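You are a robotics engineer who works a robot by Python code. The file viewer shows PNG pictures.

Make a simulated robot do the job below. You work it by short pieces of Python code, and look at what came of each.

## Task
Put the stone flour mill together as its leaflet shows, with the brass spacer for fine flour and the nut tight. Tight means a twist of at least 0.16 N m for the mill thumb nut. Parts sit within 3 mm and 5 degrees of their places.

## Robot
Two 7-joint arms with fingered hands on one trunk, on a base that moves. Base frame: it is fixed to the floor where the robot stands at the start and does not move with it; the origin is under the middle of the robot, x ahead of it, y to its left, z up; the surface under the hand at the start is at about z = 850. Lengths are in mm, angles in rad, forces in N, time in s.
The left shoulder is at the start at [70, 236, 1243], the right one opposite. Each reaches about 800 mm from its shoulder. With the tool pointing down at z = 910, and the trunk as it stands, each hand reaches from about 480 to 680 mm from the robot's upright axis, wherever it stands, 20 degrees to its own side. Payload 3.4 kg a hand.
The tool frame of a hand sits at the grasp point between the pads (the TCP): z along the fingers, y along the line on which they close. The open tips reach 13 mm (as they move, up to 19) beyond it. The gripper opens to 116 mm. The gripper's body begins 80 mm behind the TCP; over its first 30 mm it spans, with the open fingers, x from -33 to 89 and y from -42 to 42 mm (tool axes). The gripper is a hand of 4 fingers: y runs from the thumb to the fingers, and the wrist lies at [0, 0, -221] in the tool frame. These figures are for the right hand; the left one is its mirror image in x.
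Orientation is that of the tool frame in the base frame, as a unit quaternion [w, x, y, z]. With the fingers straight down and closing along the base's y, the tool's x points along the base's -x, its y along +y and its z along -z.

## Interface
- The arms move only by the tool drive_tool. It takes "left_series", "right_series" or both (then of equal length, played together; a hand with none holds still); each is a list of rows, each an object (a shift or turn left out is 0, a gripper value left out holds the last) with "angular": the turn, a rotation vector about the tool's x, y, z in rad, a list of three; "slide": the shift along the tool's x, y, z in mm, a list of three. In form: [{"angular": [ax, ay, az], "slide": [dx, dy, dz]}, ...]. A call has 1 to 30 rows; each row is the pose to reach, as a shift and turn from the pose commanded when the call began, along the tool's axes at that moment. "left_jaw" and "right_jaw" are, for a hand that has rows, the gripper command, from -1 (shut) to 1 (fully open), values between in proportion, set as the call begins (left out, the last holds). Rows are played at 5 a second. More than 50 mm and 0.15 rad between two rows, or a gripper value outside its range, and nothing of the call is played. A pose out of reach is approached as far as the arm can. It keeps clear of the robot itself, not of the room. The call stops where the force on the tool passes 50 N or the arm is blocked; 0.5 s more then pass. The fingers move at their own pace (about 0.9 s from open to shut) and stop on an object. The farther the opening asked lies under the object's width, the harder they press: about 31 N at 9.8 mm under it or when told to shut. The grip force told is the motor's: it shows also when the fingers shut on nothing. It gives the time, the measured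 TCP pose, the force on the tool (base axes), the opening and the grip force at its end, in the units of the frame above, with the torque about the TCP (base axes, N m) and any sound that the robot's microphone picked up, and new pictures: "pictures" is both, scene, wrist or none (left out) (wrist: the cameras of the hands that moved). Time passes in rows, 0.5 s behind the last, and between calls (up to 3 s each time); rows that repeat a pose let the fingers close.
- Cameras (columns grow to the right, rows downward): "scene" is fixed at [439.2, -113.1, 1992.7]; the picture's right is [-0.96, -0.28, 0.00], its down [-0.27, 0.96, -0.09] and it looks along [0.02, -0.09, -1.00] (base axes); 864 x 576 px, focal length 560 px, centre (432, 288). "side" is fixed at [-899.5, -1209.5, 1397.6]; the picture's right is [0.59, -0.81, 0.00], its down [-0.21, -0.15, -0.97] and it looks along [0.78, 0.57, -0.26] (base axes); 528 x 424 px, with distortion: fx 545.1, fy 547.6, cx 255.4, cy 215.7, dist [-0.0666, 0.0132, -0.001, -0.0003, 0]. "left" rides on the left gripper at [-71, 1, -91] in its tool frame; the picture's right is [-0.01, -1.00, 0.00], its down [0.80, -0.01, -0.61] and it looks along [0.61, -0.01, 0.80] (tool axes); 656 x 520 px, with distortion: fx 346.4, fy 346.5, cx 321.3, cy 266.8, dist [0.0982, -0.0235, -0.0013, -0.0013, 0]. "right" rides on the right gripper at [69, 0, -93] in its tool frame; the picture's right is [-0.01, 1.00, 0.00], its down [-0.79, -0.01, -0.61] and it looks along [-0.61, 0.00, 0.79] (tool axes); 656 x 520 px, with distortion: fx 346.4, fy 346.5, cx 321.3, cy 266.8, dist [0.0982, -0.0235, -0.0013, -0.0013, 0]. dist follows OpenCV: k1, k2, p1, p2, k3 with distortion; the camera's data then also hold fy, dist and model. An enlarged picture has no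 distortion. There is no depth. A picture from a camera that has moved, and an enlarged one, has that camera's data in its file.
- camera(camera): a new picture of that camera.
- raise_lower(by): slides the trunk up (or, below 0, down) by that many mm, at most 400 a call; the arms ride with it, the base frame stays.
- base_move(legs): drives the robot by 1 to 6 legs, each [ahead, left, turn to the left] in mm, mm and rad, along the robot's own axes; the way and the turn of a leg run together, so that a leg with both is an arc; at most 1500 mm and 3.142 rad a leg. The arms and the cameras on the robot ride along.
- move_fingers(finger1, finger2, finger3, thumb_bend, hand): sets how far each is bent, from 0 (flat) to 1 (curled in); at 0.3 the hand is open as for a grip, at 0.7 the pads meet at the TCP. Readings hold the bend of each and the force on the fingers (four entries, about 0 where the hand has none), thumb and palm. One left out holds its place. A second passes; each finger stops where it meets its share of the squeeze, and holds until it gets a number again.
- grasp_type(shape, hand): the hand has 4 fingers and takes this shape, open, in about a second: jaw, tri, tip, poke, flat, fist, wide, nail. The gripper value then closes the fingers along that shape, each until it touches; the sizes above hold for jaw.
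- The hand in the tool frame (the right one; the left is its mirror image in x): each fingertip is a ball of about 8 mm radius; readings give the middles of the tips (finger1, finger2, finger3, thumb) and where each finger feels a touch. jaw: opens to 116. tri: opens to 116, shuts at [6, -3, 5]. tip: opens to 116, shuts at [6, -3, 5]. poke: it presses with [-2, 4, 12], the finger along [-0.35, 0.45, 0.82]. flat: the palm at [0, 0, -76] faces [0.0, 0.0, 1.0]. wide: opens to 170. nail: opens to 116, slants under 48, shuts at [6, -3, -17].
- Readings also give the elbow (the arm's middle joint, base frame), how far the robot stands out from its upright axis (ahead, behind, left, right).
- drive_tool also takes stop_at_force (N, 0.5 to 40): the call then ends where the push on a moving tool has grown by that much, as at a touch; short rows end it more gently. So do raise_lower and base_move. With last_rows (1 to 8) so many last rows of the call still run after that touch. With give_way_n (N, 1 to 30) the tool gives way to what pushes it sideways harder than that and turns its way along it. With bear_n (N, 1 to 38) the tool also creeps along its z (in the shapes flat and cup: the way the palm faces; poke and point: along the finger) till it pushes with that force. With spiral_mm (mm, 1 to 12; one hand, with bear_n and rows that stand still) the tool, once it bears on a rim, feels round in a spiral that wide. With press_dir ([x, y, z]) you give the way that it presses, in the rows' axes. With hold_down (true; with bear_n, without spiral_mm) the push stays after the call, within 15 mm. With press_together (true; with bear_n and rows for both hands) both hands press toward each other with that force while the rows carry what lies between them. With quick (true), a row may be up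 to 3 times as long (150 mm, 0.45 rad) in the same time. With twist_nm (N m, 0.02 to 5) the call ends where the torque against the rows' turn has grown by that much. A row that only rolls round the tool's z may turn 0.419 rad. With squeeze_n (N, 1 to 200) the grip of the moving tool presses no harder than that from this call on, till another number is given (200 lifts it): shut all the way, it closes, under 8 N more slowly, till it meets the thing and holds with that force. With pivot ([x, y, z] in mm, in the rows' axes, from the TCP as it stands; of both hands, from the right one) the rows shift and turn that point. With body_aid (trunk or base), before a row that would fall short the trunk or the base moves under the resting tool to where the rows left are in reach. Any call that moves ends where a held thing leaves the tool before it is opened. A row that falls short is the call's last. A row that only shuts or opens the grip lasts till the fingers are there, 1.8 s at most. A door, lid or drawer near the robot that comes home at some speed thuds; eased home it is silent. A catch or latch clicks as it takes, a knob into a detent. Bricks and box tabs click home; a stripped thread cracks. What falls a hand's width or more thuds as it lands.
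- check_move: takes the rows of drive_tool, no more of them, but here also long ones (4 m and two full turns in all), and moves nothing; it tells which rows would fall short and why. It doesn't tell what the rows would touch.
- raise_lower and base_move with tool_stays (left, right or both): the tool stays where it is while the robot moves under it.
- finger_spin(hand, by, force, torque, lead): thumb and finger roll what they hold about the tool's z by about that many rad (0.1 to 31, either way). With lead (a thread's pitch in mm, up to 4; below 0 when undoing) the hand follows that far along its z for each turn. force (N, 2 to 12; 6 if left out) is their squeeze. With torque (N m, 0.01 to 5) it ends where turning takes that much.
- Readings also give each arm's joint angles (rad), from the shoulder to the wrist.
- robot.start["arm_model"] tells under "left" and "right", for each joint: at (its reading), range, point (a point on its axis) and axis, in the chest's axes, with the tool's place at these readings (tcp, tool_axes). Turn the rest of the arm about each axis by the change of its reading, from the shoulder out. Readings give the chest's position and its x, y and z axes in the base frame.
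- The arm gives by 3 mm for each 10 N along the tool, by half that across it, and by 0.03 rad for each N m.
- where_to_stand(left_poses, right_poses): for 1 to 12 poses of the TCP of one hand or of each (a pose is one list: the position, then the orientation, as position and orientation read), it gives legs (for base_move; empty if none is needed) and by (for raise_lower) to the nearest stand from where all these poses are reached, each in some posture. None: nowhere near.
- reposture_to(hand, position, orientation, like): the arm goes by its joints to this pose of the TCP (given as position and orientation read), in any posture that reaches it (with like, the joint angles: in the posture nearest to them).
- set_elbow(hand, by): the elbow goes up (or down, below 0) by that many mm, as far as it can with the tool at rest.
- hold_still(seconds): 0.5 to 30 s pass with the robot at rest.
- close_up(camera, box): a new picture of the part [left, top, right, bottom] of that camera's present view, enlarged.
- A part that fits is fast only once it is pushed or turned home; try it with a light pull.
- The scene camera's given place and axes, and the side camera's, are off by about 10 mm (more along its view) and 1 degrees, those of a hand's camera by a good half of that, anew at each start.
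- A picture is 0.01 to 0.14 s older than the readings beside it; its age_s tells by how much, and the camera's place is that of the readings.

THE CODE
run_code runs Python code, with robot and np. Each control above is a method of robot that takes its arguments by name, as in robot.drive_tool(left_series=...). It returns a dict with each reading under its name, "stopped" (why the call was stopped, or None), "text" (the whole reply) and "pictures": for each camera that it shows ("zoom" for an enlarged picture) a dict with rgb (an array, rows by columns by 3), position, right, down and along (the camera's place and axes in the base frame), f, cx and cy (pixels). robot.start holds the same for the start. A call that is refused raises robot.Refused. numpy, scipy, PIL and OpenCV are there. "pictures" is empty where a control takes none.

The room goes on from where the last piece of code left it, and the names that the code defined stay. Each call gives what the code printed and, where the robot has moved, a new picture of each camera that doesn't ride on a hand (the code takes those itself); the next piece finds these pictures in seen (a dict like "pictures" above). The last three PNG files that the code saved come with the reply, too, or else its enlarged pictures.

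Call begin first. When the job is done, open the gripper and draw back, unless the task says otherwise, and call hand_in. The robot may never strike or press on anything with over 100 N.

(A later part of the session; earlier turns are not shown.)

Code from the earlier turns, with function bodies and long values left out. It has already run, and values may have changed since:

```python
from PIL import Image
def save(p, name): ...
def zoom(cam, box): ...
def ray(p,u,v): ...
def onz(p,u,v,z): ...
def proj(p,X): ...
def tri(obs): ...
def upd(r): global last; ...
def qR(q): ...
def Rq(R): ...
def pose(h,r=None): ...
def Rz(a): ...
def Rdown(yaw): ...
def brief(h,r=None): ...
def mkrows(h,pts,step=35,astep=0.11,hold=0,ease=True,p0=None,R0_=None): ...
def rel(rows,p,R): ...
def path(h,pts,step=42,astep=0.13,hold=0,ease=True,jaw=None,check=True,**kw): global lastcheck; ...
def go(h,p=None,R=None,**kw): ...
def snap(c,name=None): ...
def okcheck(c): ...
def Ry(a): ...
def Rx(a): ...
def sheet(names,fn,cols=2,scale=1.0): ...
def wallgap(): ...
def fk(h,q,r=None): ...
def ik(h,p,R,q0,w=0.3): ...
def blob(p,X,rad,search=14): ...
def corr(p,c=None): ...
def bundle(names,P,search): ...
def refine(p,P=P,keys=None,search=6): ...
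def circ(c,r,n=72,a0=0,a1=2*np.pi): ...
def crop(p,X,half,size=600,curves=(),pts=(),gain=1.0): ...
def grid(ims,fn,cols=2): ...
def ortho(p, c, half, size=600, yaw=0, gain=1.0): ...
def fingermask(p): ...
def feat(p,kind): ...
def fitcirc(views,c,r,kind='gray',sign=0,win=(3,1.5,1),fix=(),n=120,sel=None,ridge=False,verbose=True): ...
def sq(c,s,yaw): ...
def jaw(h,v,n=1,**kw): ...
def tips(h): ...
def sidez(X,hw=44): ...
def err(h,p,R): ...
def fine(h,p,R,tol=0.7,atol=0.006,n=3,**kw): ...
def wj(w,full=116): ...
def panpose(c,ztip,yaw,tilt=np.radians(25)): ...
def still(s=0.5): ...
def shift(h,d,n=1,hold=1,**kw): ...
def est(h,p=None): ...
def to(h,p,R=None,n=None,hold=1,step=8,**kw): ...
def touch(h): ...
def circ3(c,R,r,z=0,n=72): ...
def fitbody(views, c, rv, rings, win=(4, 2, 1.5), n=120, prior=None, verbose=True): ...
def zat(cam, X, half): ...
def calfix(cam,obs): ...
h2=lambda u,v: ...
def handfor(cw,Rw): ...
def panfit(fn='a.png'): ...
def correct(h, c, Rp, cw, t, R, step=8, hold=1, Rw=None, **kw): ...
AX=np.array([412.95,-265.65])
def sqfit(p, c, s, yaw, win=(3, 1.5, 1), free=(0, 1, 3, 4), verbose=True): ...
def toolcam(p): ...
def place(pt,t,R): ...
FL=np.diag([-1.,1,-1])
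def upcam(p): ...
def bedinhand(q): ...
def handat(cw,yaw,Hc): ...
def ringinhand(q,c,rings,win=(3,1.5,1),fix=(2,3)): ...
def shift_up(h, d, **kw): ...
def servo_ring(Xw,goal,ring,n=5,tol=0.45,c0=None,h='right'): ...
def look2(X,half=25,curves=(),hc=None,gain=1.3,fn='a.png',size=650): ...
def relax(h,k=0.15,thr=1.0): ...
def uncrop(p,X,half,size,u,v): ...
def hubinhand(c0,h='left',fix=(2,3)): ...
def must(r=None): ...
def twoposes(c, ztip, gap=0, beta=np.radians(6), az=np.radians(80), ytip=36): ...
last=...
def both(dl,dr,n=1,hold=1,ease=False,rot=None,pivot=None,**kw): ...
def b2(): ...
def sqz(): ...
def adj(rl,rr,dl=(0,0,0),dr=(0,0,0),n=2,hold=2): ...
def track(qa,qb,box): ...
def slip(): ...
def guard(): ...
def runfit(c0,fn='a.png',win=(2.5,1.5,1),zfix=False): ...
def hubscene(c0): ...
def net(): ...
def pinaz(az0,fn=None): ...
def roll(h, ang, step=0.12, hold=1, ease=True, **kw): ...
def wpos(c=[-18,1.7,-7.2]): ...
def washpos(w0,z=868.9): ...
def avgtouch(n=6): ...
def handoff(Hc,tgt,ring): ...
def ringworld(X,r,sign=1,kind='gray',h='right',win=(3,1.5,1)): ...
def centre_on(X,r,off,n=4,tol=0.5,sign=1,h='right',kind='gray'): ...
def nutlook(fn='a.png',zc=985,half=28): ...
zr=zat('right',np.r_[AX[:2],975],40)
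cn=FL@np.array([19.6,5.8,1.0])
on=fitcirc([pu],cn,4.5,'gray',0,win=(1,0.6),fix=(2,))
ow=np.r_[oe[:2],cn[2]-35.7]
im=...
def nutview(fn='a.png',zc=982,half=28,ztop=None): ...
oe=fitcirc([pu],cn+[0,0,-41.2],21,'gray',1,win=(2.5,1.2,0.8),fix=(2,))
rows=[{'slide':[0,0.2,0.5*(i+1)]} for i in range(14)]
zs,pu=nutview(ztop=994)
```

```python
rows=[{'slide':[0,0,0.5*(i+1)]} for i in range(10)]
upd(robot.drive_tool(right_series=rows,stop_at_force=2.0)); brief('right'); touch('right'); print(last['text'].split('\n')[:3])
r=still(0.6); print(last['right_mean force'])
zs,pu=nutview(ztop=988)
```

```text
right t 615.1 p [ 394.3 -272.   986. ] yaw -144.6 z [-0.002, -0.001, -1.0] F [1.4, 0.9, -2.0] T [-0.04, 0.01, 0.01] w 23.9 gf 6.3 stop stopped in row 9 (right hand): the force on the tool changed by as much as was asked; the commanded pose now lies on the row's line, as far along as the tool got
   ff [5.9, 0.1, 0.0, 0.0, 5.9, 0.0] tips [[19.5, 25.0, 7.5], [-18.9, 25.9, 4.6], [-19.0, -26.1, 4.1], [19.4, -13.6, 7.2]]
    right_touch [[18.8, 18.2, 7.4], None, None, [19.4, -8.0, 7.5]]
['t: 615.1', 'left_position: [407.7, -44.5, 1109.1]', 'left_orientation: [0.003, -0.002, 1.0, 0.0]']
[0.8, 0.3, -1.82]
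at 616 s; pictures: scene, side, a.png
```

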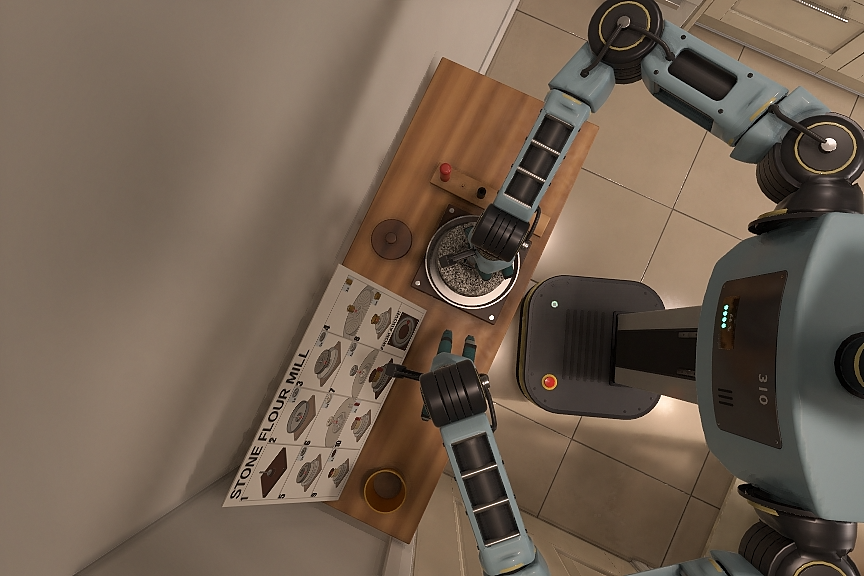

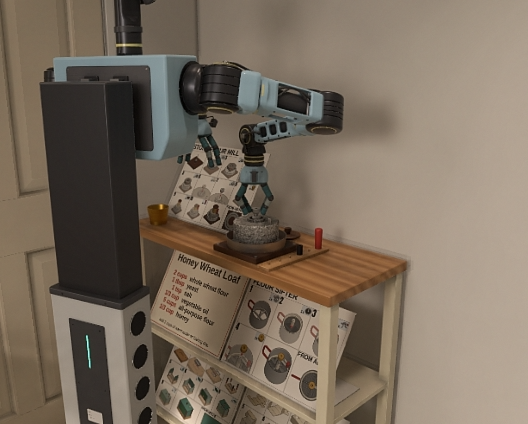

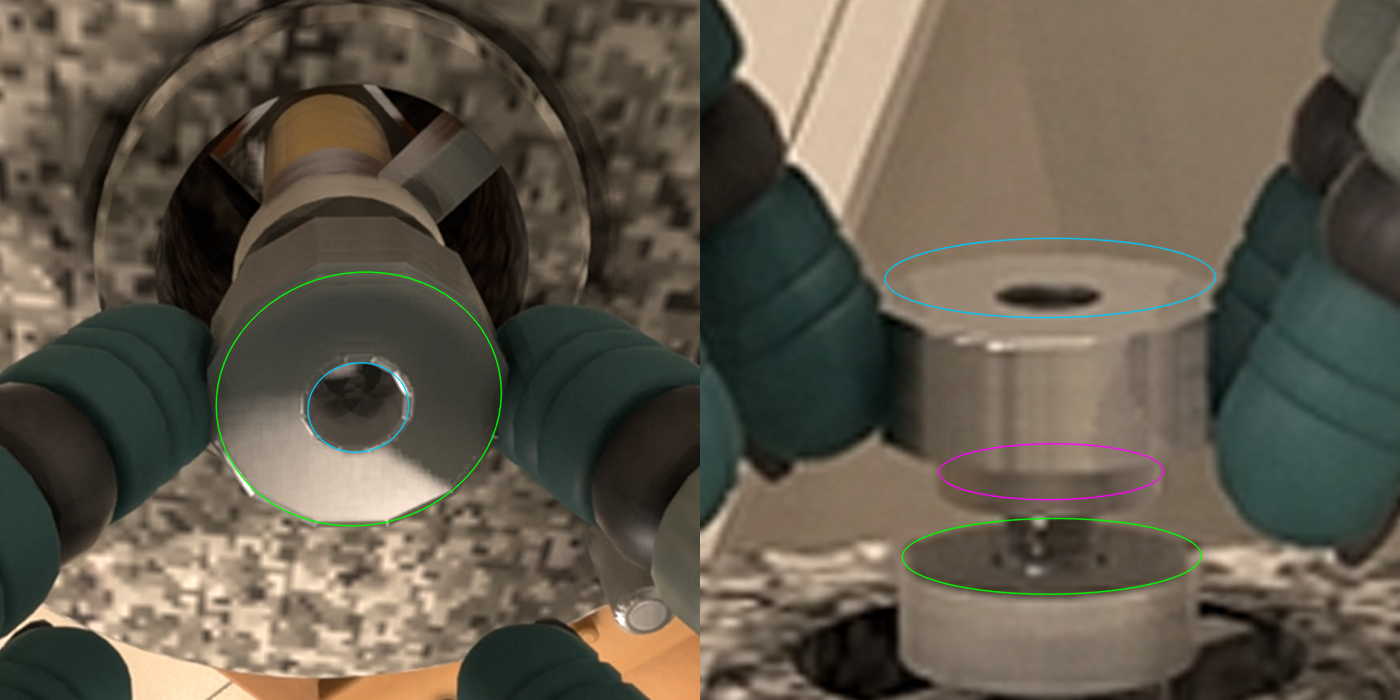

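```python
def spin(ang,piv,lead=1.25,step=0.15,hold=1,h='right',**kw):
    n=min(30-hold,max(1,int(np.ceil(abs(ang)/step))))
    rows=[{'angular':[0,0,ang*(i+1)/n],'slide':[0,0,lead*ang/(2*np.pi)*(i+1)/n]} for i in range(n)]
    return upd(robot.drive_tool(**{h+'_series':rows+[rows[-1]]*hold},pivot=list(map(float,piv)),**kw))
spin(np.radians(90),[19.9,5.7,0],step=0.12,hold=2,twist_nm=0.12); brief('right'); touch('right'); print(last.get('right_mean force'), last.get('sound'))
zs,pu=nutview(ztop=986.5)
```

```text
right t 618.9 p [ 406.  -246.2  986.3] yaw 125.3 z [0.003, 0.001, -1.0] F [-0.6, -2.0, -1.6] T [0.04, 0.0, 0.05] w 24.3 gf 6.4 stop None
   ff [6.3, 0.1, 0.1, 0.0, 6.0, 0.0] tips [[19.5, 25.0, 7.5], [-18.9, 25.9, 4.6], [-19.0, -26.1, 4.1], [19.4, -13.6, 7.2]]
    right_touch [[17.6, 18.1, 7.6], None, None, [18.9, -7.8, 7.5]]
[-0.09, -0.62, -1.71] None
at 619 s; pictures: scene, side, a.png
```

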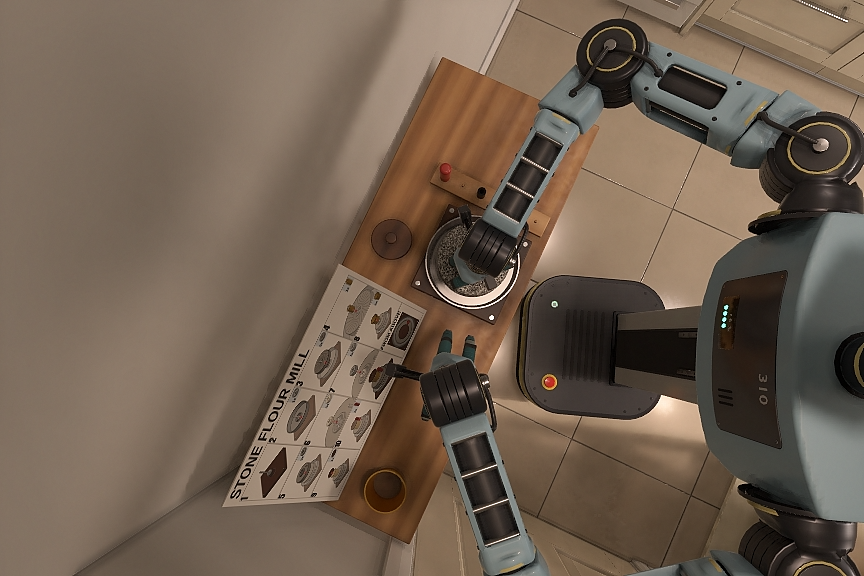

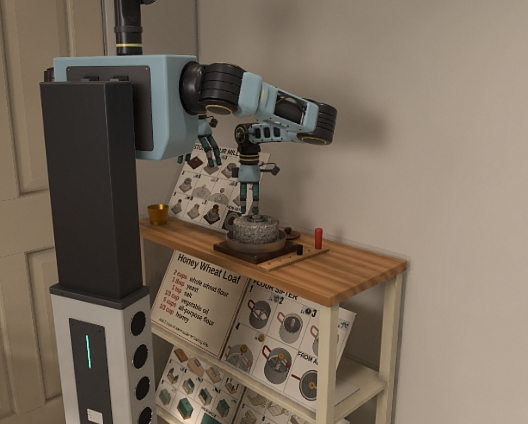

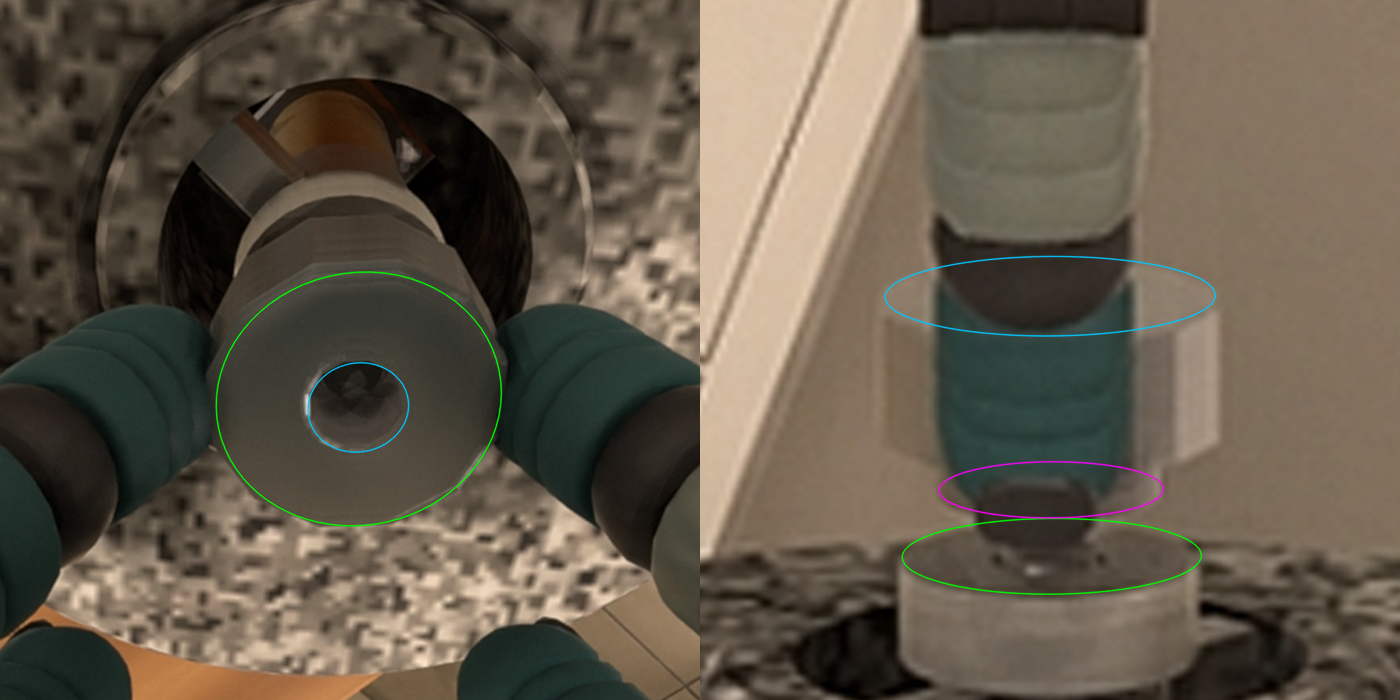

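```python
spin(np.radians(90),[19.9,5.7,0],lead=2.5,step=0.12,hold=2,twist_nm=0.12); brief('right'); touch('right'); print(last.get('right_mean force'), last['right_joint angles'])
zs,pu=nutview(ztop=986.5)
```

```text
right t 622.7 p [ 432.6 -259.5  985.4] yaw 35.5 z [0.004, -0.001, -1.0] F [-0.3, 1.4, -1.0] T [0.05, -0.03, 0.03] w 24.3 gf 6.1 stop None
   ff [6.9, 0.1, 0.1, 0.0, 5.1, 0.0] tips [[19.5, 25.0, 7.5], [-18.9, 25.9, 4.6], [-19.0, -26.1, 4.1], [19.4, -13.6, 7.2]]
    right_touch [[17.9, 19.9, 7.2], None, None, [18.7, -7.8, 7.3]]
[0.28, 0.83, -0.97] [1.058, 0.67, -1.377, 1.71, -1.99, 1.492, 2.147]
at 623 s; pictures: scene, side, a.png
```

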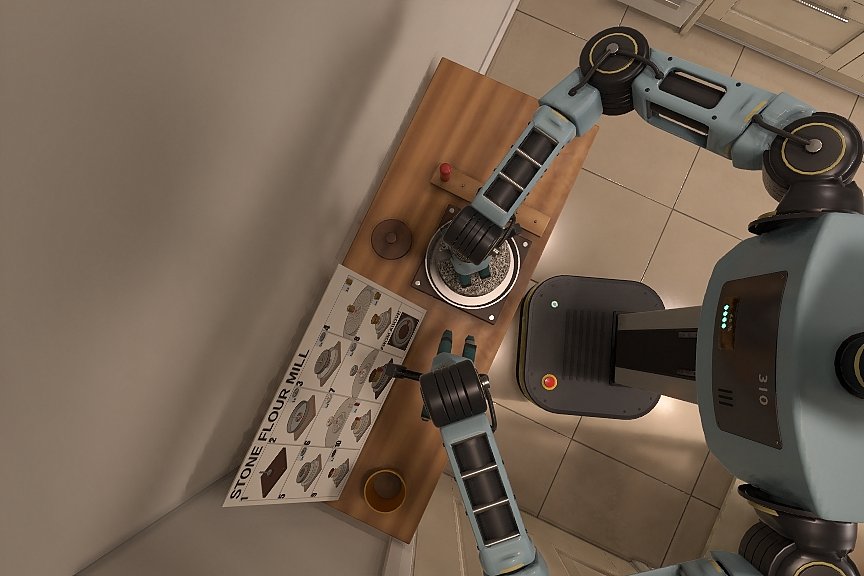

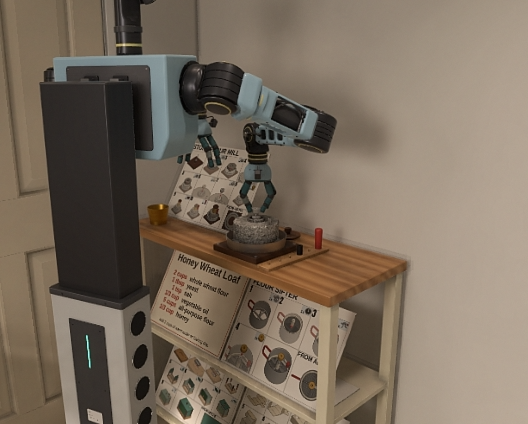

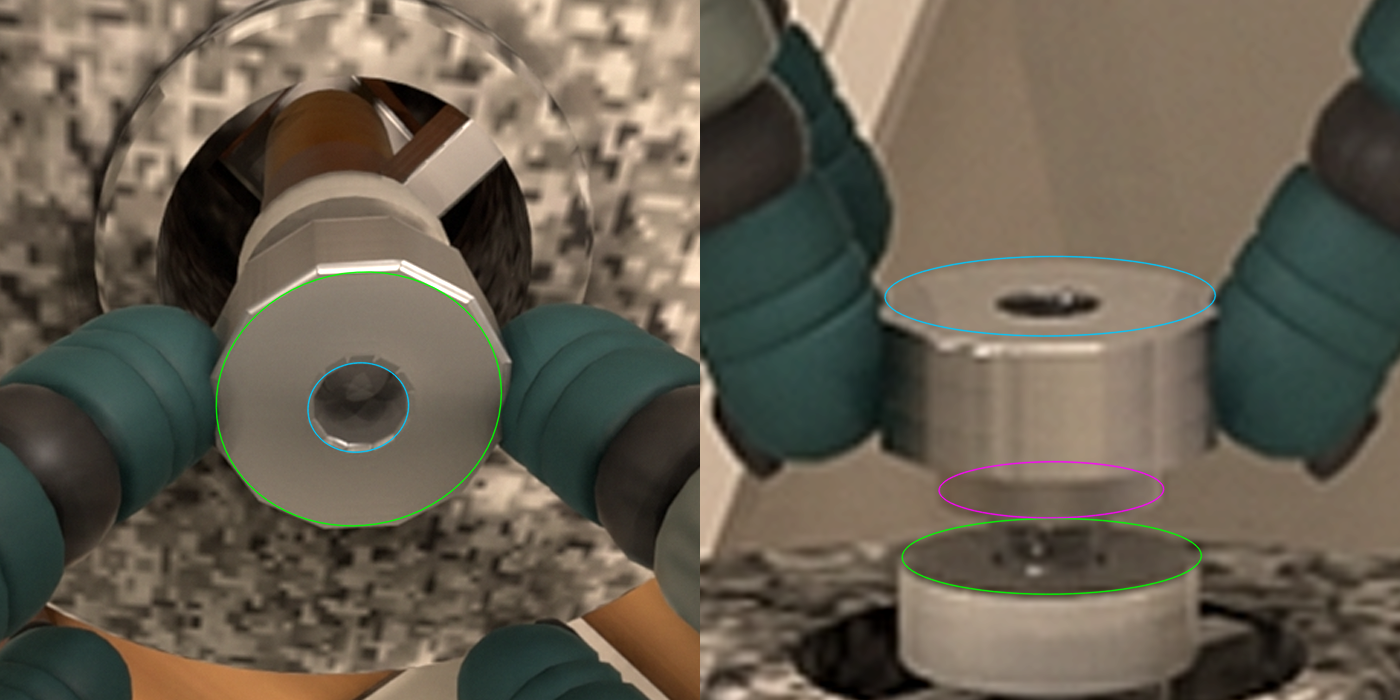

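```python
jaw('right',wj(44),n=2); touch('right')
upd(robot.drive_tool(right_series=[{'slide':[0.4,3,0.4]},{'slide':[0.8,5.8,0.8]},{'slide':[0.8,5.8,0.8]}],stop_at_force=4)); must(); touch('right')
PV=np.array([19.0,0,0])
def eye_in_tool(zguess=None):
    q=snap('right'); t,R=est('right',q); g=FL@R.T@(np.r_[AX[:2],956-1.3]-t)
    zr=zat('right',np.r_[AX[:2],965],40); pu=upcam(zr)
    o=fitcirc([pu],g,21,'gray',1,win=(3,1.5,0.8),fix=(3,),verbose=False)
    return FL@o[:3],FL@g,pu
e,g,pu=eye_in_tool(); print(e,g)
spin(-np.radians(270),PV,lead=0,step=0.2,hold=1,stop_at_force=5); brief('right'); must(); print(last['right_joint angles'])
e,g,pu=eye_in_tool(); print(e,g)
zs=corr(zat('side',np.r_[AX[:2],982],35))
grid([crop(pu,FL@e+[0,0,20],40,size=700,curves=[circ(FL@e,21),circ(FL@e+[0,0,29.85],13)],gain=1.5),crop(zs,np.r_[AX[:2],982],35,size=700,gain=1.4)],'a.png')
```

```text
ff [0.0, 0.0, 0.1, 0.0, 0.1, 0.1] tips [[19.2, 30.6, 5.5], [-18.5, 30.2, 4.2], [-18.4, -31.5, 4.0], [19.3, -29.5, 4.9]]
   ff [0.0, 0.1, 0.0, 0.0, 0.0, 0.0] tips [[19.2, 30.6, 5.5], [-18.5, 30.2, 4.2], [-18.4, -31.5, 4.0], [19.3, -29.5, 4.9]]
[18.86  1.86 30.13] [18.59  1.54 30.16]
Traceback (most recent call last):
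  File "code115", line 10, in <module>
    spin(-np.radians(270),PV,lead=0,step=0.2,hold=1,stop_at_force=5); brief('right'); must(); print(last['right_joint angles'])
    ~~~~^^^^^^^^^^^^^^^^^^^^^^^^^^^^^^^^^^^^^^^^^^^^^^^^^^^^^^^^^^^^
  File "code113", line 4, in spin
    return upd(robot.drive_tool(**{h+'_series':rows+[rows[-1]]*hold},pivot=list(map(float,piv)),**kw))
               ~~~~~~~~~~~~~~~~^^^^^^^^^^^^^^^^^^^^^^^^^^^^^^^^^^^^^^^^^^^^^^^^^^^^^^^^^^^^^^^^^^^^^^
Refused: row 1 steps farther than a row can; nothing moved
at 625 s; pictures: scene, side, 1021_zoom.png
```

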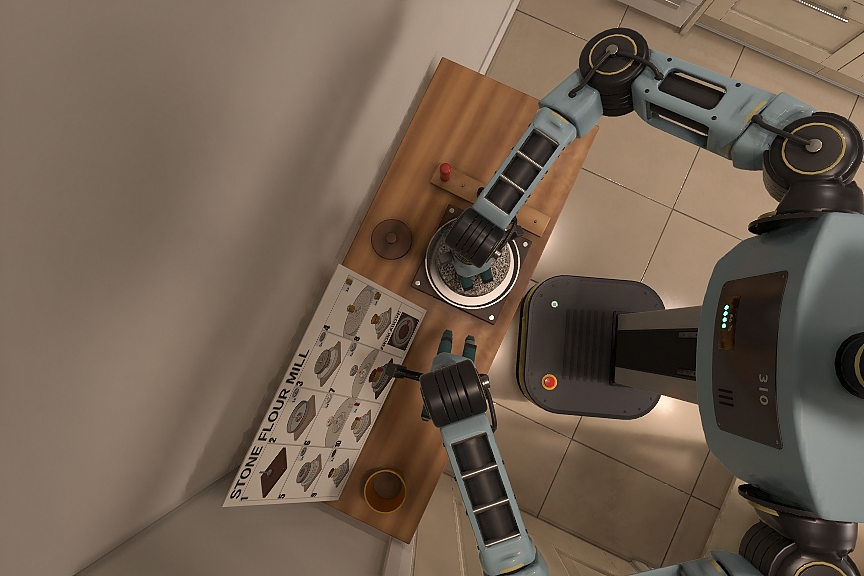

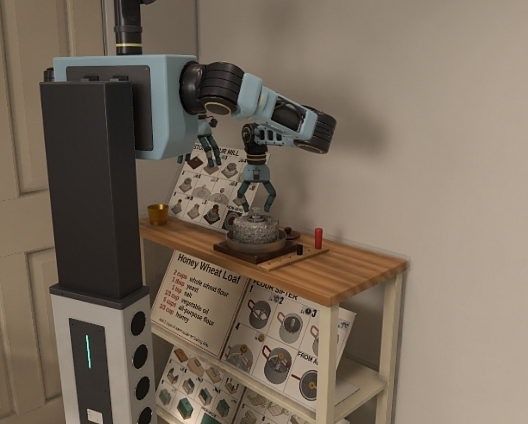

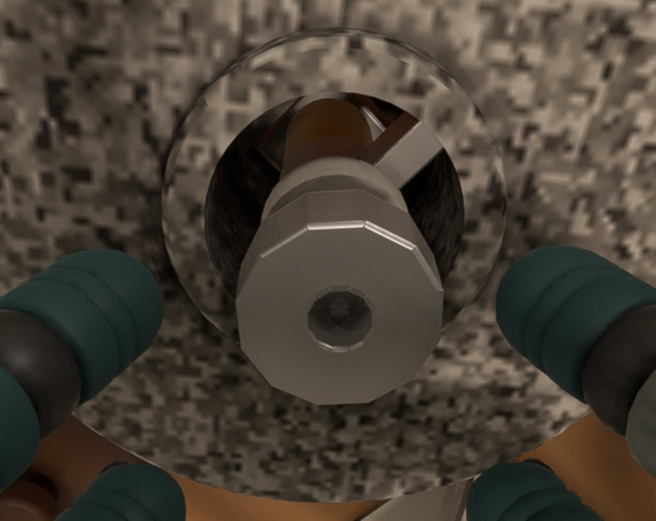

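```python
upd(robot.drive_tool(right_series=[{'slide':[0,1.8,-1]}]*2)); 
spin(-np.radians(240),PV,lead=0,step=0.146,hold=1,stop_at_force=5); brief('right'); must(); print(last['right_joint angles'])
e,g,pu=eye_in_tool(); print(e,g)
zs=corr(zat('side',np.r_[AX[:2],982],35))
grid([crop(pu,FL@e+[0,0,20],40,size=700,curves=[circ(FL@e,21),circ(FL@e+[0,0,29.85],13)],gain=1.5),crop(zs,np.r_[AX[:2],982],35,size=700,gain=1.4)],'a.png')
```

```text
right t 632.0 p [ 413.3 -284.3  985.4] yaw -84.8 z [-0.003, 0.003, -1.0] F [0.4, 0.6, 0.3] T [-0.02, 0.02, 0.0] w 45.1 gf 0.1 stop None
[1.358, 0.777, -1.765, 1.824, -1.812, 1.281, -1.955]
[18.32  0.86 30.72] [16.79  1.19 30.8 ]
at 632 s; pictures: scene, side, a.png
```

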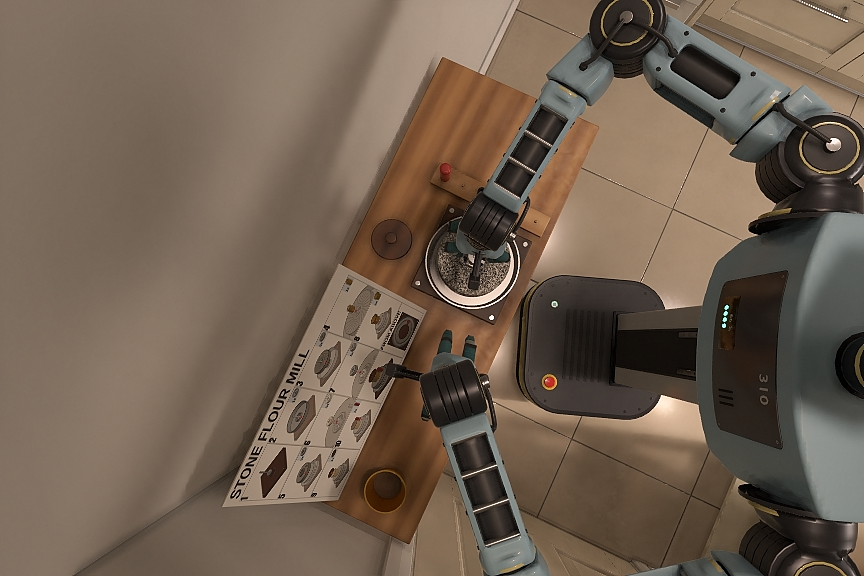

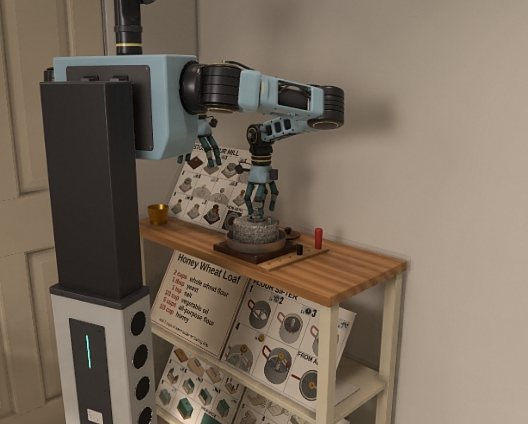

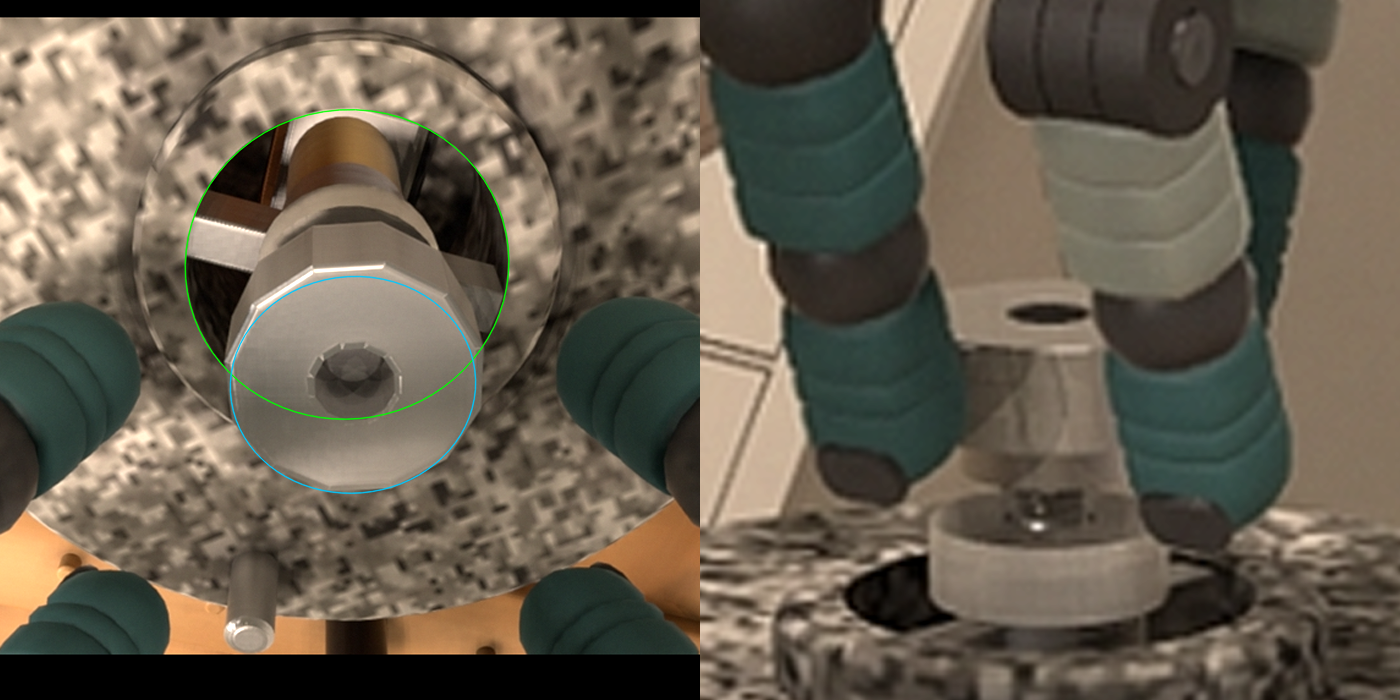

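```python
ZN=985.85
def recentre(ZN,tol=0.6,n=3):
    for i in range(n):
        e,g,pu=eye_in_tool(); d=e-np.array([18.8,0,ZN-956])
        if np.abs(e-g).max()>3.5: print('  odd fit',e,g); raise RuntimeError('fit')
        if np.abs(d).max()<tol or i==n-1: break
        upd(robot.drive_tool(right_series=[{'slide':(d*0.9).tolist()}]*2))
    print('  eye in tool',e); return e
def stroke(ang=240,sq=14,tw=0.1,step=0.146):
    upd(robot.drive_tool(right_series=[{'slide':[0,0,0]}]*2,right_jaw=-1,squeeze_n=sq)); touch('right'); print('  F',last['right_ft_force'],last.get('right_mean force'))
    spin(np.radians(ang),PV,lead=1.25,step=step,hold=1,twist_nm=tw); brief('right'); touch('right')
recentre(ZN)
stroke()
zs,pu=nutview(ztop=985.0)
```

```text
eye in tool [18.83  0.07 30.09]
   ff [0.5, 0.0, 0.0, 0.0, 0.6, 0.1] tips [[19.2, 21.2, 4.8], [-18.6, 13.0, 4.4], [-19.4, -9.4, 3.8], [18.8, -20.8, 5.2]]
    right_touch [[17.6, 13.6, 5.1], None, None, [19.4, -14.4, 5.0]]
  F [-0.4, 0.0, 1.0] [-0.02, -0.16, 0.14]
right t 640.6 p [ 427.6 -254.5  983.5] yaw 35.2 z [-0.001, -0.003, -1.0] F [0.2, 1.8, 0.8] T [0.02, -0.03, -0.02] w 18.2 gf 14.1 stop None
   ff [13.6, 0.0, 0.0, 0.1, 12.9, 0.0] tips [[19.0, 19.1, 4.2], [-18.6, 7.7, 2.3], [-19.1, -2.7, 2.2], [18.9, -18.7, 4.0]]
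    right_touch [[18.6, 14.1, 3.8], None, None, [18.1, -13.6, 4.5]]
at 641 s; pictures: scene, side, a.png
```

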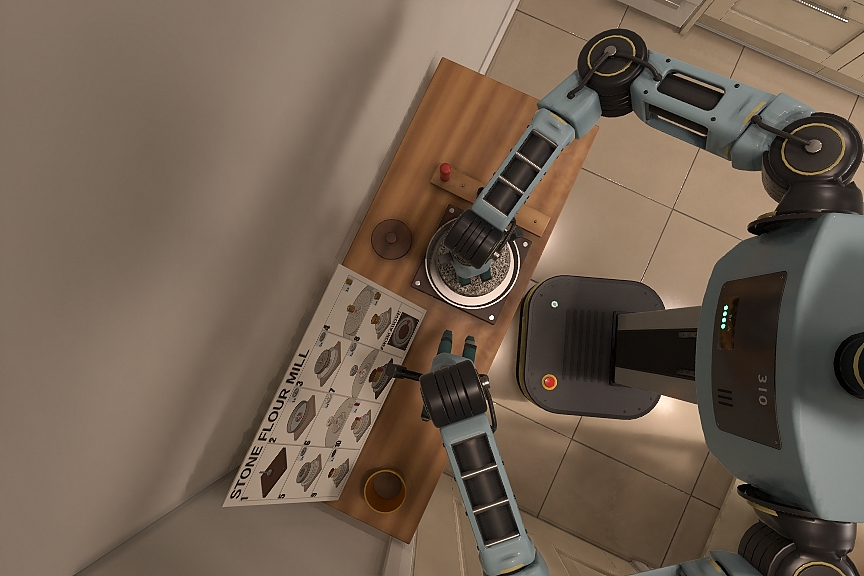

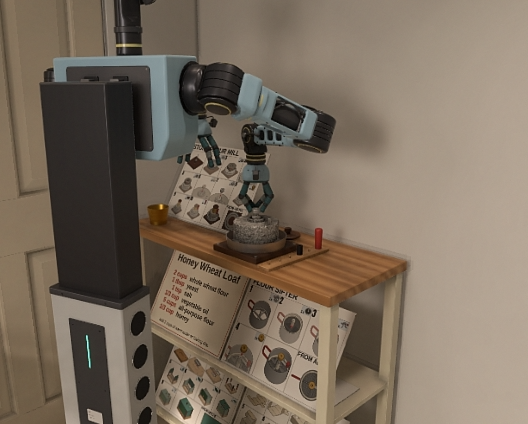

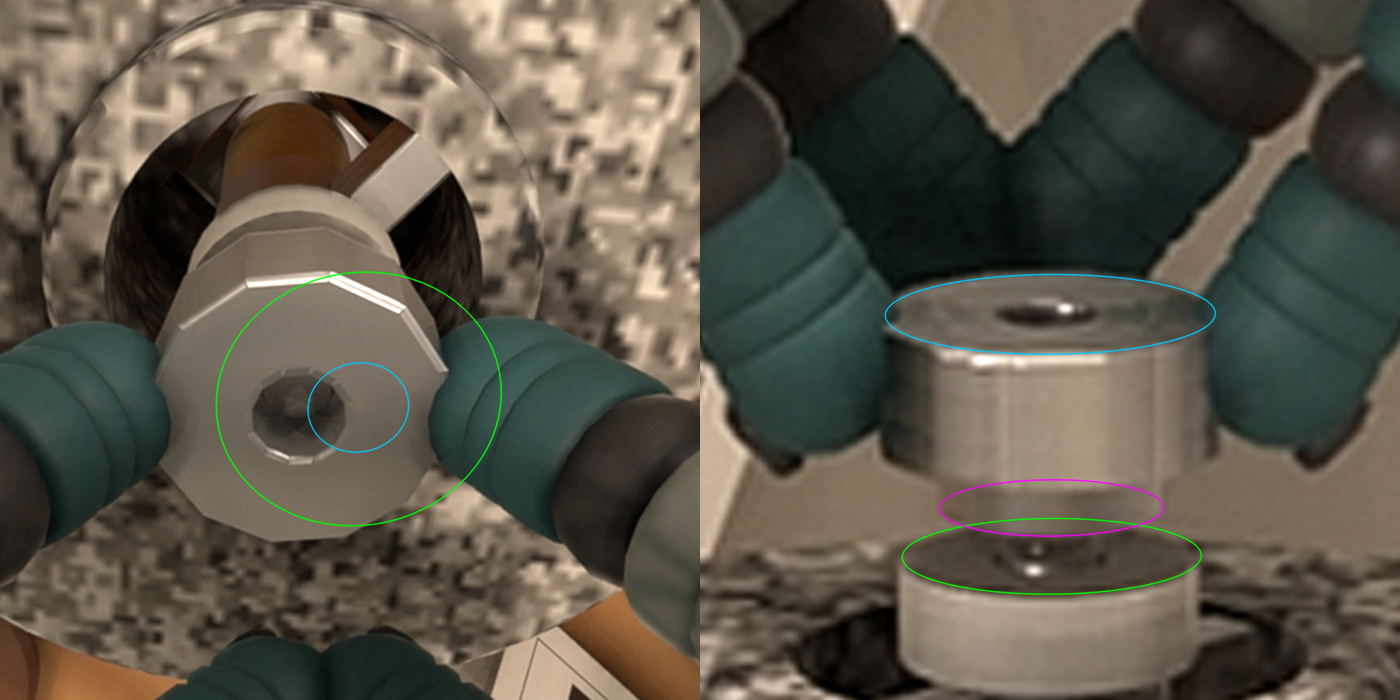

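```python
ZN=985.0
def back(ang=240):
    jaw('right',wj(42),n=2,squeeze_n=14)
    upd(robot.drive_tool(right_series=[{'slide':[0,0,-2]},{'slide':[0,0,-4]}]))
    spin(-np.radians(ang),PV,lead=0,step=0.146,hold=1,stop_at_force=5); must()
    upd(robot.drive_tool(right_series=[{'slide':[0,0,2]},{'slide':[0,0,4]},{'slide':[0,0,4]}],stop_at_force=4)); must()
for k in range(3):
    back(); recentre(ZN-0.8); stroke(); 
    if last['stopped']: break
    ZN-=1.25*240/360
print(ZN)
zs,pu=nutview(ztop=ZN)
```

```text
eye in tool [18.47  0.19 28.62]
   ff [0.6, 0.0, 0.1, 0.0, 0.2, 0.1] tips [[19.1, 21.4, 5.2], [-18.7, 8.9, 4.9], [-18.8, -9.2, 4.9], [18.4, -22.0, 5.2]]
    right_touch [[18.8, 14.4, 5.4], None, None, None]
  F [1.6, 0.0, 0.8] [0.14, 0.16, 0.18]
right t 658.7 p [ 428.1 -254.7  981.2] yaw 35.5 z [-0.002, -0.001, -1.0] F [-0.3, 0.2, 0.2] T [0.01, -0.01, 0.04] w 16.7 gf 14.5 stop None
   ff [13.8, 0.1, 0.0, 0.1, 13.3, 0.0] tips [[19.0, 19.2, 4.2], [-18.8, 5.3, 3.2], [-18.8, -5.1, 2.8], [17.4, -19.3, 4.5]]
    right_touch [[18.0, 14.4, 4.4], None, None, [19.1, -14.0, 3.9]]
  eye in tool [18.35 -0.21 27.07]
   ff [0.1, 0.0, 0.1, 0.0, 0.2, 0.0] tips [[19.4, 22.3, 3.9], [-19.2, 10.3, 3.9], [-18.9, -11.1, 4.1], [17.3, -21.5, 4.3]]
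  F [0.2, -0.4, 0.6] [-0.11, -0.1, 0.07]
right t 676.1 p [ 428.8 -253.7  980.9] yaw 35.0 z [0.003, -0.001, -1.0] F [2.3, 0.2, 0.0] T [0.0, -0.03, 0.02] w 15.8 gf 13.7 stop None
   ff [11.9, 0.1, 0.0, 0.1, 13.8, 0.0] tips [[19.0, 18.6, 3.4], [-18.7, 5.2, 4.2], [-18.8, -6.4, 3.4], [19.6, -17.9, 3.6]]
    right_touch [[20.2, 14.4, 4.1], None, None, [20.2, -13.7, 4.7]]
  eye in tool [19.35 -0.84 26.55]
   ff [0.0, 0.1, 0.1, 0.1, 0.8, 0.0] tips [[19.8, 20.6, 5.0], [-19.0, 8.8, 4.8], [-19.0, -7.9, 5.3], [18.7, -22.1, 4.7]]
    right_touch [None, None, None, [19.3, -15.0, 4.8]]
  F [-0.3, 0.9, -0.4] [-0.66, 0.12, 0.03]
right t 694.5 p [ 428.8 -254.9  980.3] yaw 35.0 z [-0.001, 0.002, -1.0] F [-2.5, -0.1, -0.8] T [0.02, -0.01, -0.04] w 15.3 gf 13.9 stop None
   ff [14.0, 0.0, 0.0, 0.0, 11.9, 0.0] tips [[18.1, 19.0, 3.6], [-19.5, 5.5, 3.4], [-18.9, -5.0, 3.9], [19.2, -19.4, 4.1]]
    right_touch [[18.8, 14.2, 4.3], None, None, [17.8, -14.0, 4.4]]
982.4999999999999
at 694 s; pictures: scene, side, a.png
```

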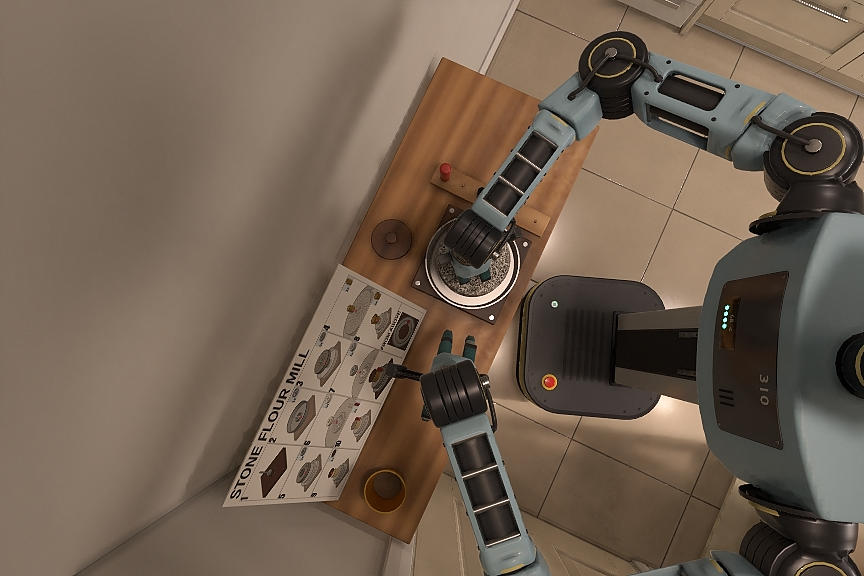

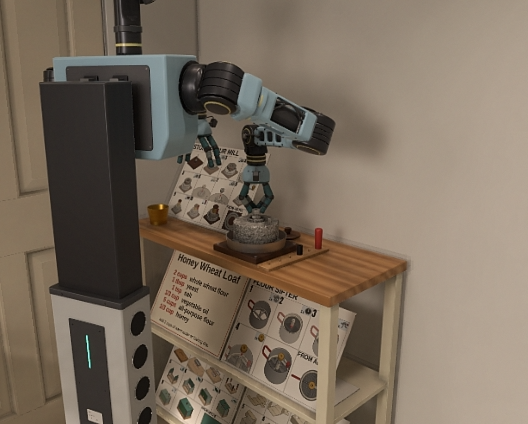

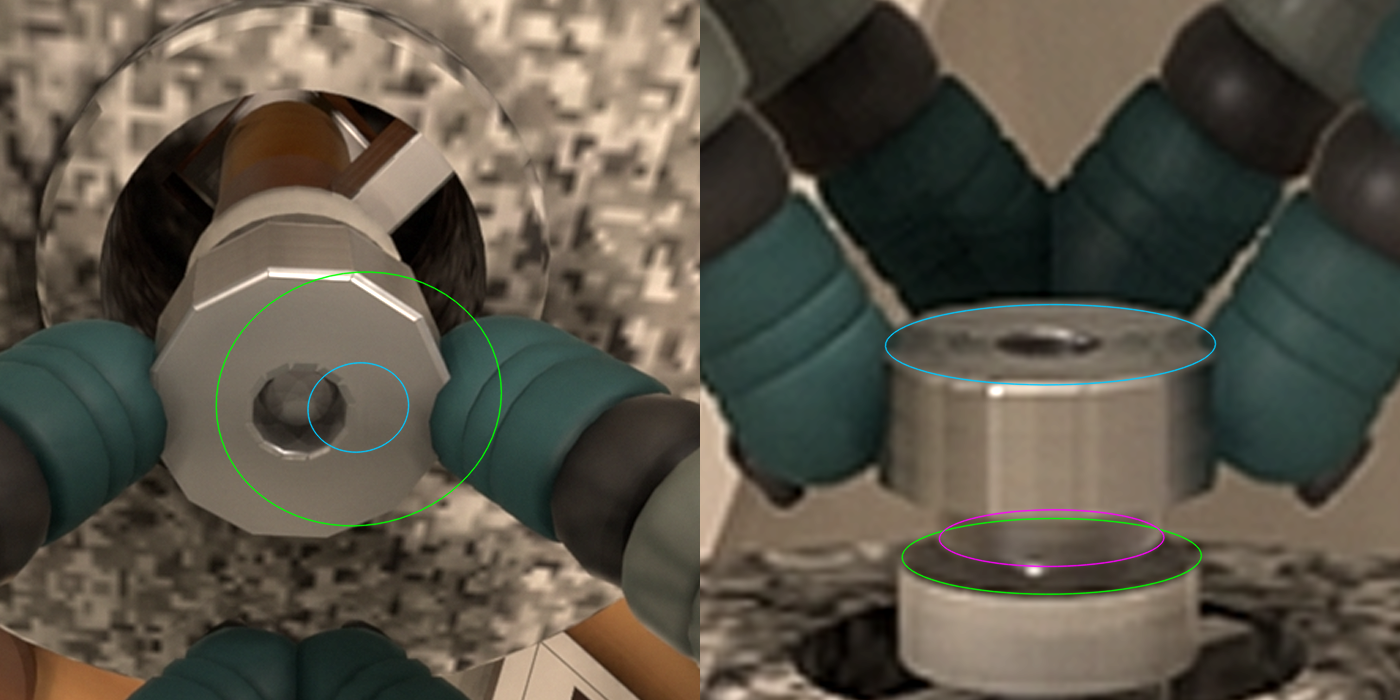

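```python
ZN=982.6
def axtorque(n=6):
    out=[];Fs=[]
    for i in range(n):
        r=upd(robot.hold_still(seconds=0.5)); t,R=pose('right'); F=np.array(r['right_ft_force']); T=np.array(r['right_torque'])
        out.append(T[2]+np.cross(-(R@PV),F)[2]); Fs.append(F)
    print('  torque about nut axis %.3f +- %.3f'%(np.mean(out),np.std(out)/np.sqrt(n)),'F',np.round(np.mean(Fs,0),1)); return np.mean(out)
back(); recentre(ZN-1.2); stroke(); 
if not last['stopped']:
    ZN-=0.83
    axtorque()
    back(); recentre(ZN-1.2); stroke(ang=120,step=0.075)
    if not last['stopped']:
        spin(np.radians(120),PV,step=0.075,twist_nm=0.1); brief('right'); touch('right')
axtorque()
zs,pu=nutview(ztop=981)
```

```text
eye in tool [18.62  0.39 25.21]
   ff [0.6, 0.0, 0.0, 0.1, 0.1, 0.0] tips [[18.6, 21.1, 5.0], [-18.8, 10.0, 5.0], [-18.7, -8.8, 4.6], [19.1, -21.2, 4.5]]
    right_touch [[19.5, 14.2, 5.0], None, None, None]
  F [0.2, 0.2, 0.4] [0.2, 0.12, 0.17]
right t 712.4 p [ 428.6 -253.9  979.5] yaw 35.2 z [0.0, 0.0, -1.0] F [2.4, -0.2, -0.4] T [0.04, -0.03, 0.02] w 16.0 gf 14.4 stop None
   ff [13.0, 0.1, 0.0, 0.0, 14.2, 0.1] tips [[18.6, 19.3, 4.2], [-18.6, 4.4, 3.3], [-18.6, -5.3, 3.4], [18.1, -18.6, 4.3]]
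    right_touch [[17.8, 13.2, 5.0], None, None, [17.4, -13.8, 4.2]]
  torque about nut axis -34.778 +- 2.143 F [ 2.7 -0.3 -0. ]
  eye in tool [19.06 -0.12 24.49]
   ff [0.4, 0.0, 0.0, 0.0, 0.2, 0.0] tips [[18.7, 20.8, 4.5], [-19.8, 8.3, 5.4], [-19.6, -5.5, 4.7], [18.4, -22.4, 4.7]]
    right_touch [[18.0, 14.3, 5.6], None, None, None]
  F [-0.5, 0.3, 0.0] [-0.02, -0.13, 0.1]
right t 731.5 p [ 394.7 -271.9  978.4] yaw -160.0 z [-0.004, -0.001, -1.0] F [-0.2, 0.6, 0.5] T [-0.01, 0.03, 0.08] w 15.2 gf 13.9 stop stopped in row 19 (right hand): the torque grew by the amount asked; the commanded pose is now the measured one
   ff [12.6, 0.0, 0.1, 0.0, 13.4, 0.1] tips [[19.3, 19.0, 4.2], [-18.6, 5.6, 4.0], [-19.3, -4.9, 3.8], [17.8, -18.6, 3.7]]
    right_touch [[18.7, 13.6, 4.0], None, None, [17.7, -13.7, 2.7]]
  torque about nut axis -11.347 +- 3.008 F [-0.8  0.4 -0.2]
at 735 s; pictures: scene, side, a.png
```

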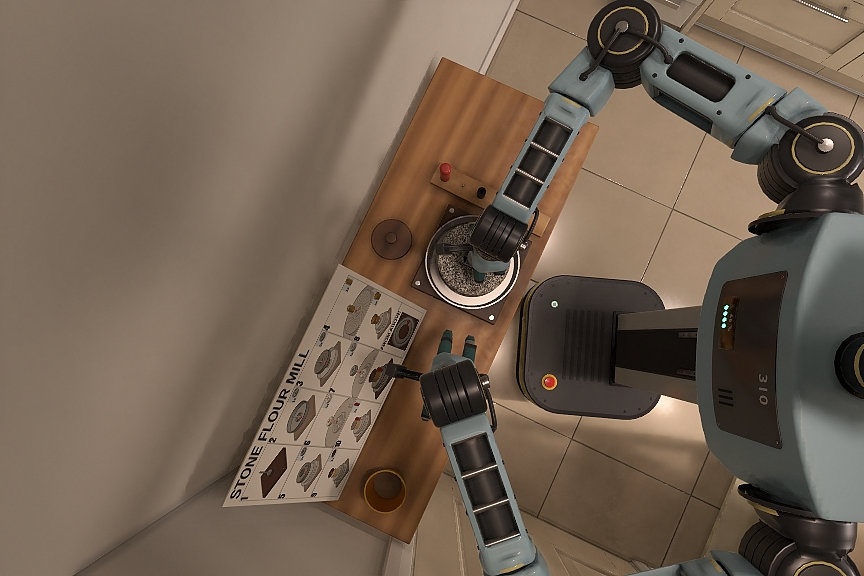

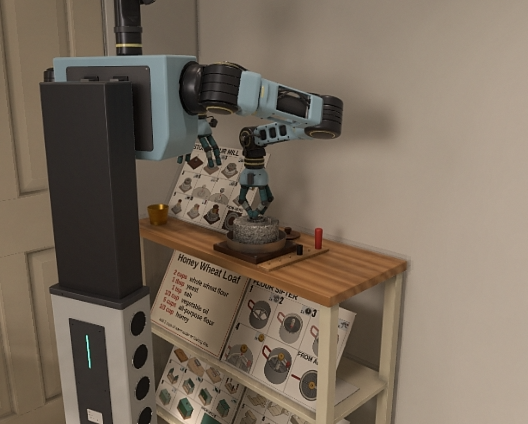

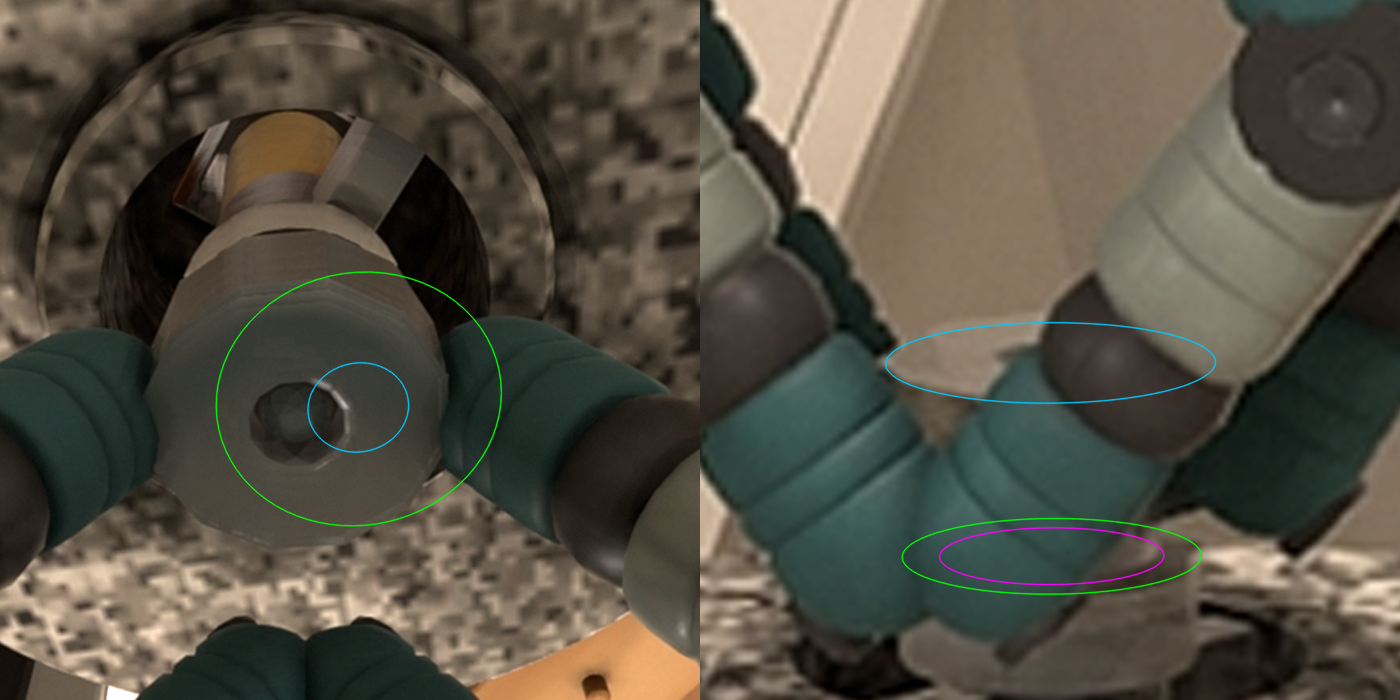

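```python
def axtorque(n=6):
    out=[];Fs=[]
    for i in range(n):
        r=upd(robot.hold_still(seconds=0.5)); t,R=pose('right'); F=np.array(r['right_ft_force']); T=np.array(r['right_torque'])
        out.append(T[2]+np.cross(-(R@PV)/1000,np.array(r.get('right_mean force',F)))[2]); Fs.append(F)
    yaw=np.degrees(np.arctan2(-R[0,1],R[1,1]))%360
    print('  yaw %.1f torque about nut axis %.3f +- %.3f'%(yaw,np.mean(out),np.std(out)/np.sqrt(n)),np.round(out,2),'F',np.round(np.mean(Fs,0),1)); return np.mean(out)
axtorque()
upd(robot.drive_tool(right_series=[{'slide':[0,0,0]}]*4,right_jaw=-1,squeeze_n=28)); touch('right')
axtorque()
for k in range(4):
    spin(0.05,PV,step=0.025,hold=1); 
    if 'sound' in last['text'] or last['stopped']: print(last['text'])
    tq=axtorque(5)
    if tq>0.2: break
touch('right')
zs,pu=nutview(ztop=981)
```

```text
yaw 200.1 torque about nut axis 0.085 +- 0.009 [0.07 0.06 0.1  0.06 0.11 0.11] F [-0.5 -0.6  0.2]
   ff [25.8, 0.0, 0.0, 0.1, 25.9, 0.0] tips [[19.1, 17.4, 4.3], [-18.6, 5.6, 4.0], [-19.0, -2.3, 4.5], [17.7, -19.1, 4.2]]
    right_touch [[17.7, 13.6, 3.7], None, None, [19.4, -14.3, 3.6]]
  yaw 200.1 torque about nut axis 0.112 +- 0.006 [0.11 0.14 0.11 0.1  0.1  0.11] F [-0.6 -0.4  0.5]
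  yaw 197.2 torque about nut axis 0.147 +- 0.005 [0.14 0.13 0.16 0.14 0.15] F [-0.6  0.9  0.2]
  yaw 194.6 torque about nut axis 0.187 +- 0.003 [0.19 0.19 0.2  0.19 0.17] F [-0.5  0.3 -0. ]
  yaw 191.4 torque about nut axis 0.208 +- 0.010 [0.18 0.2  0.23 0.23 0.2 ] F [-0.1 -1.9  1.3]
   ff [28.6, 0.1, 0.1, 0.1, 26.7, 0.0] tips [[19.1, 17.4, 4.3], [-18.6, 5.6, 4.0], [-19.0, -2.3, 4.5], [17.7, -19.1, 4.2]]
    right_touch [[18.0, 13.5, 3.8], None, None, [19.2, -14.3, 3.7]]
at 753 s; pictures: scene, side, a.png
```

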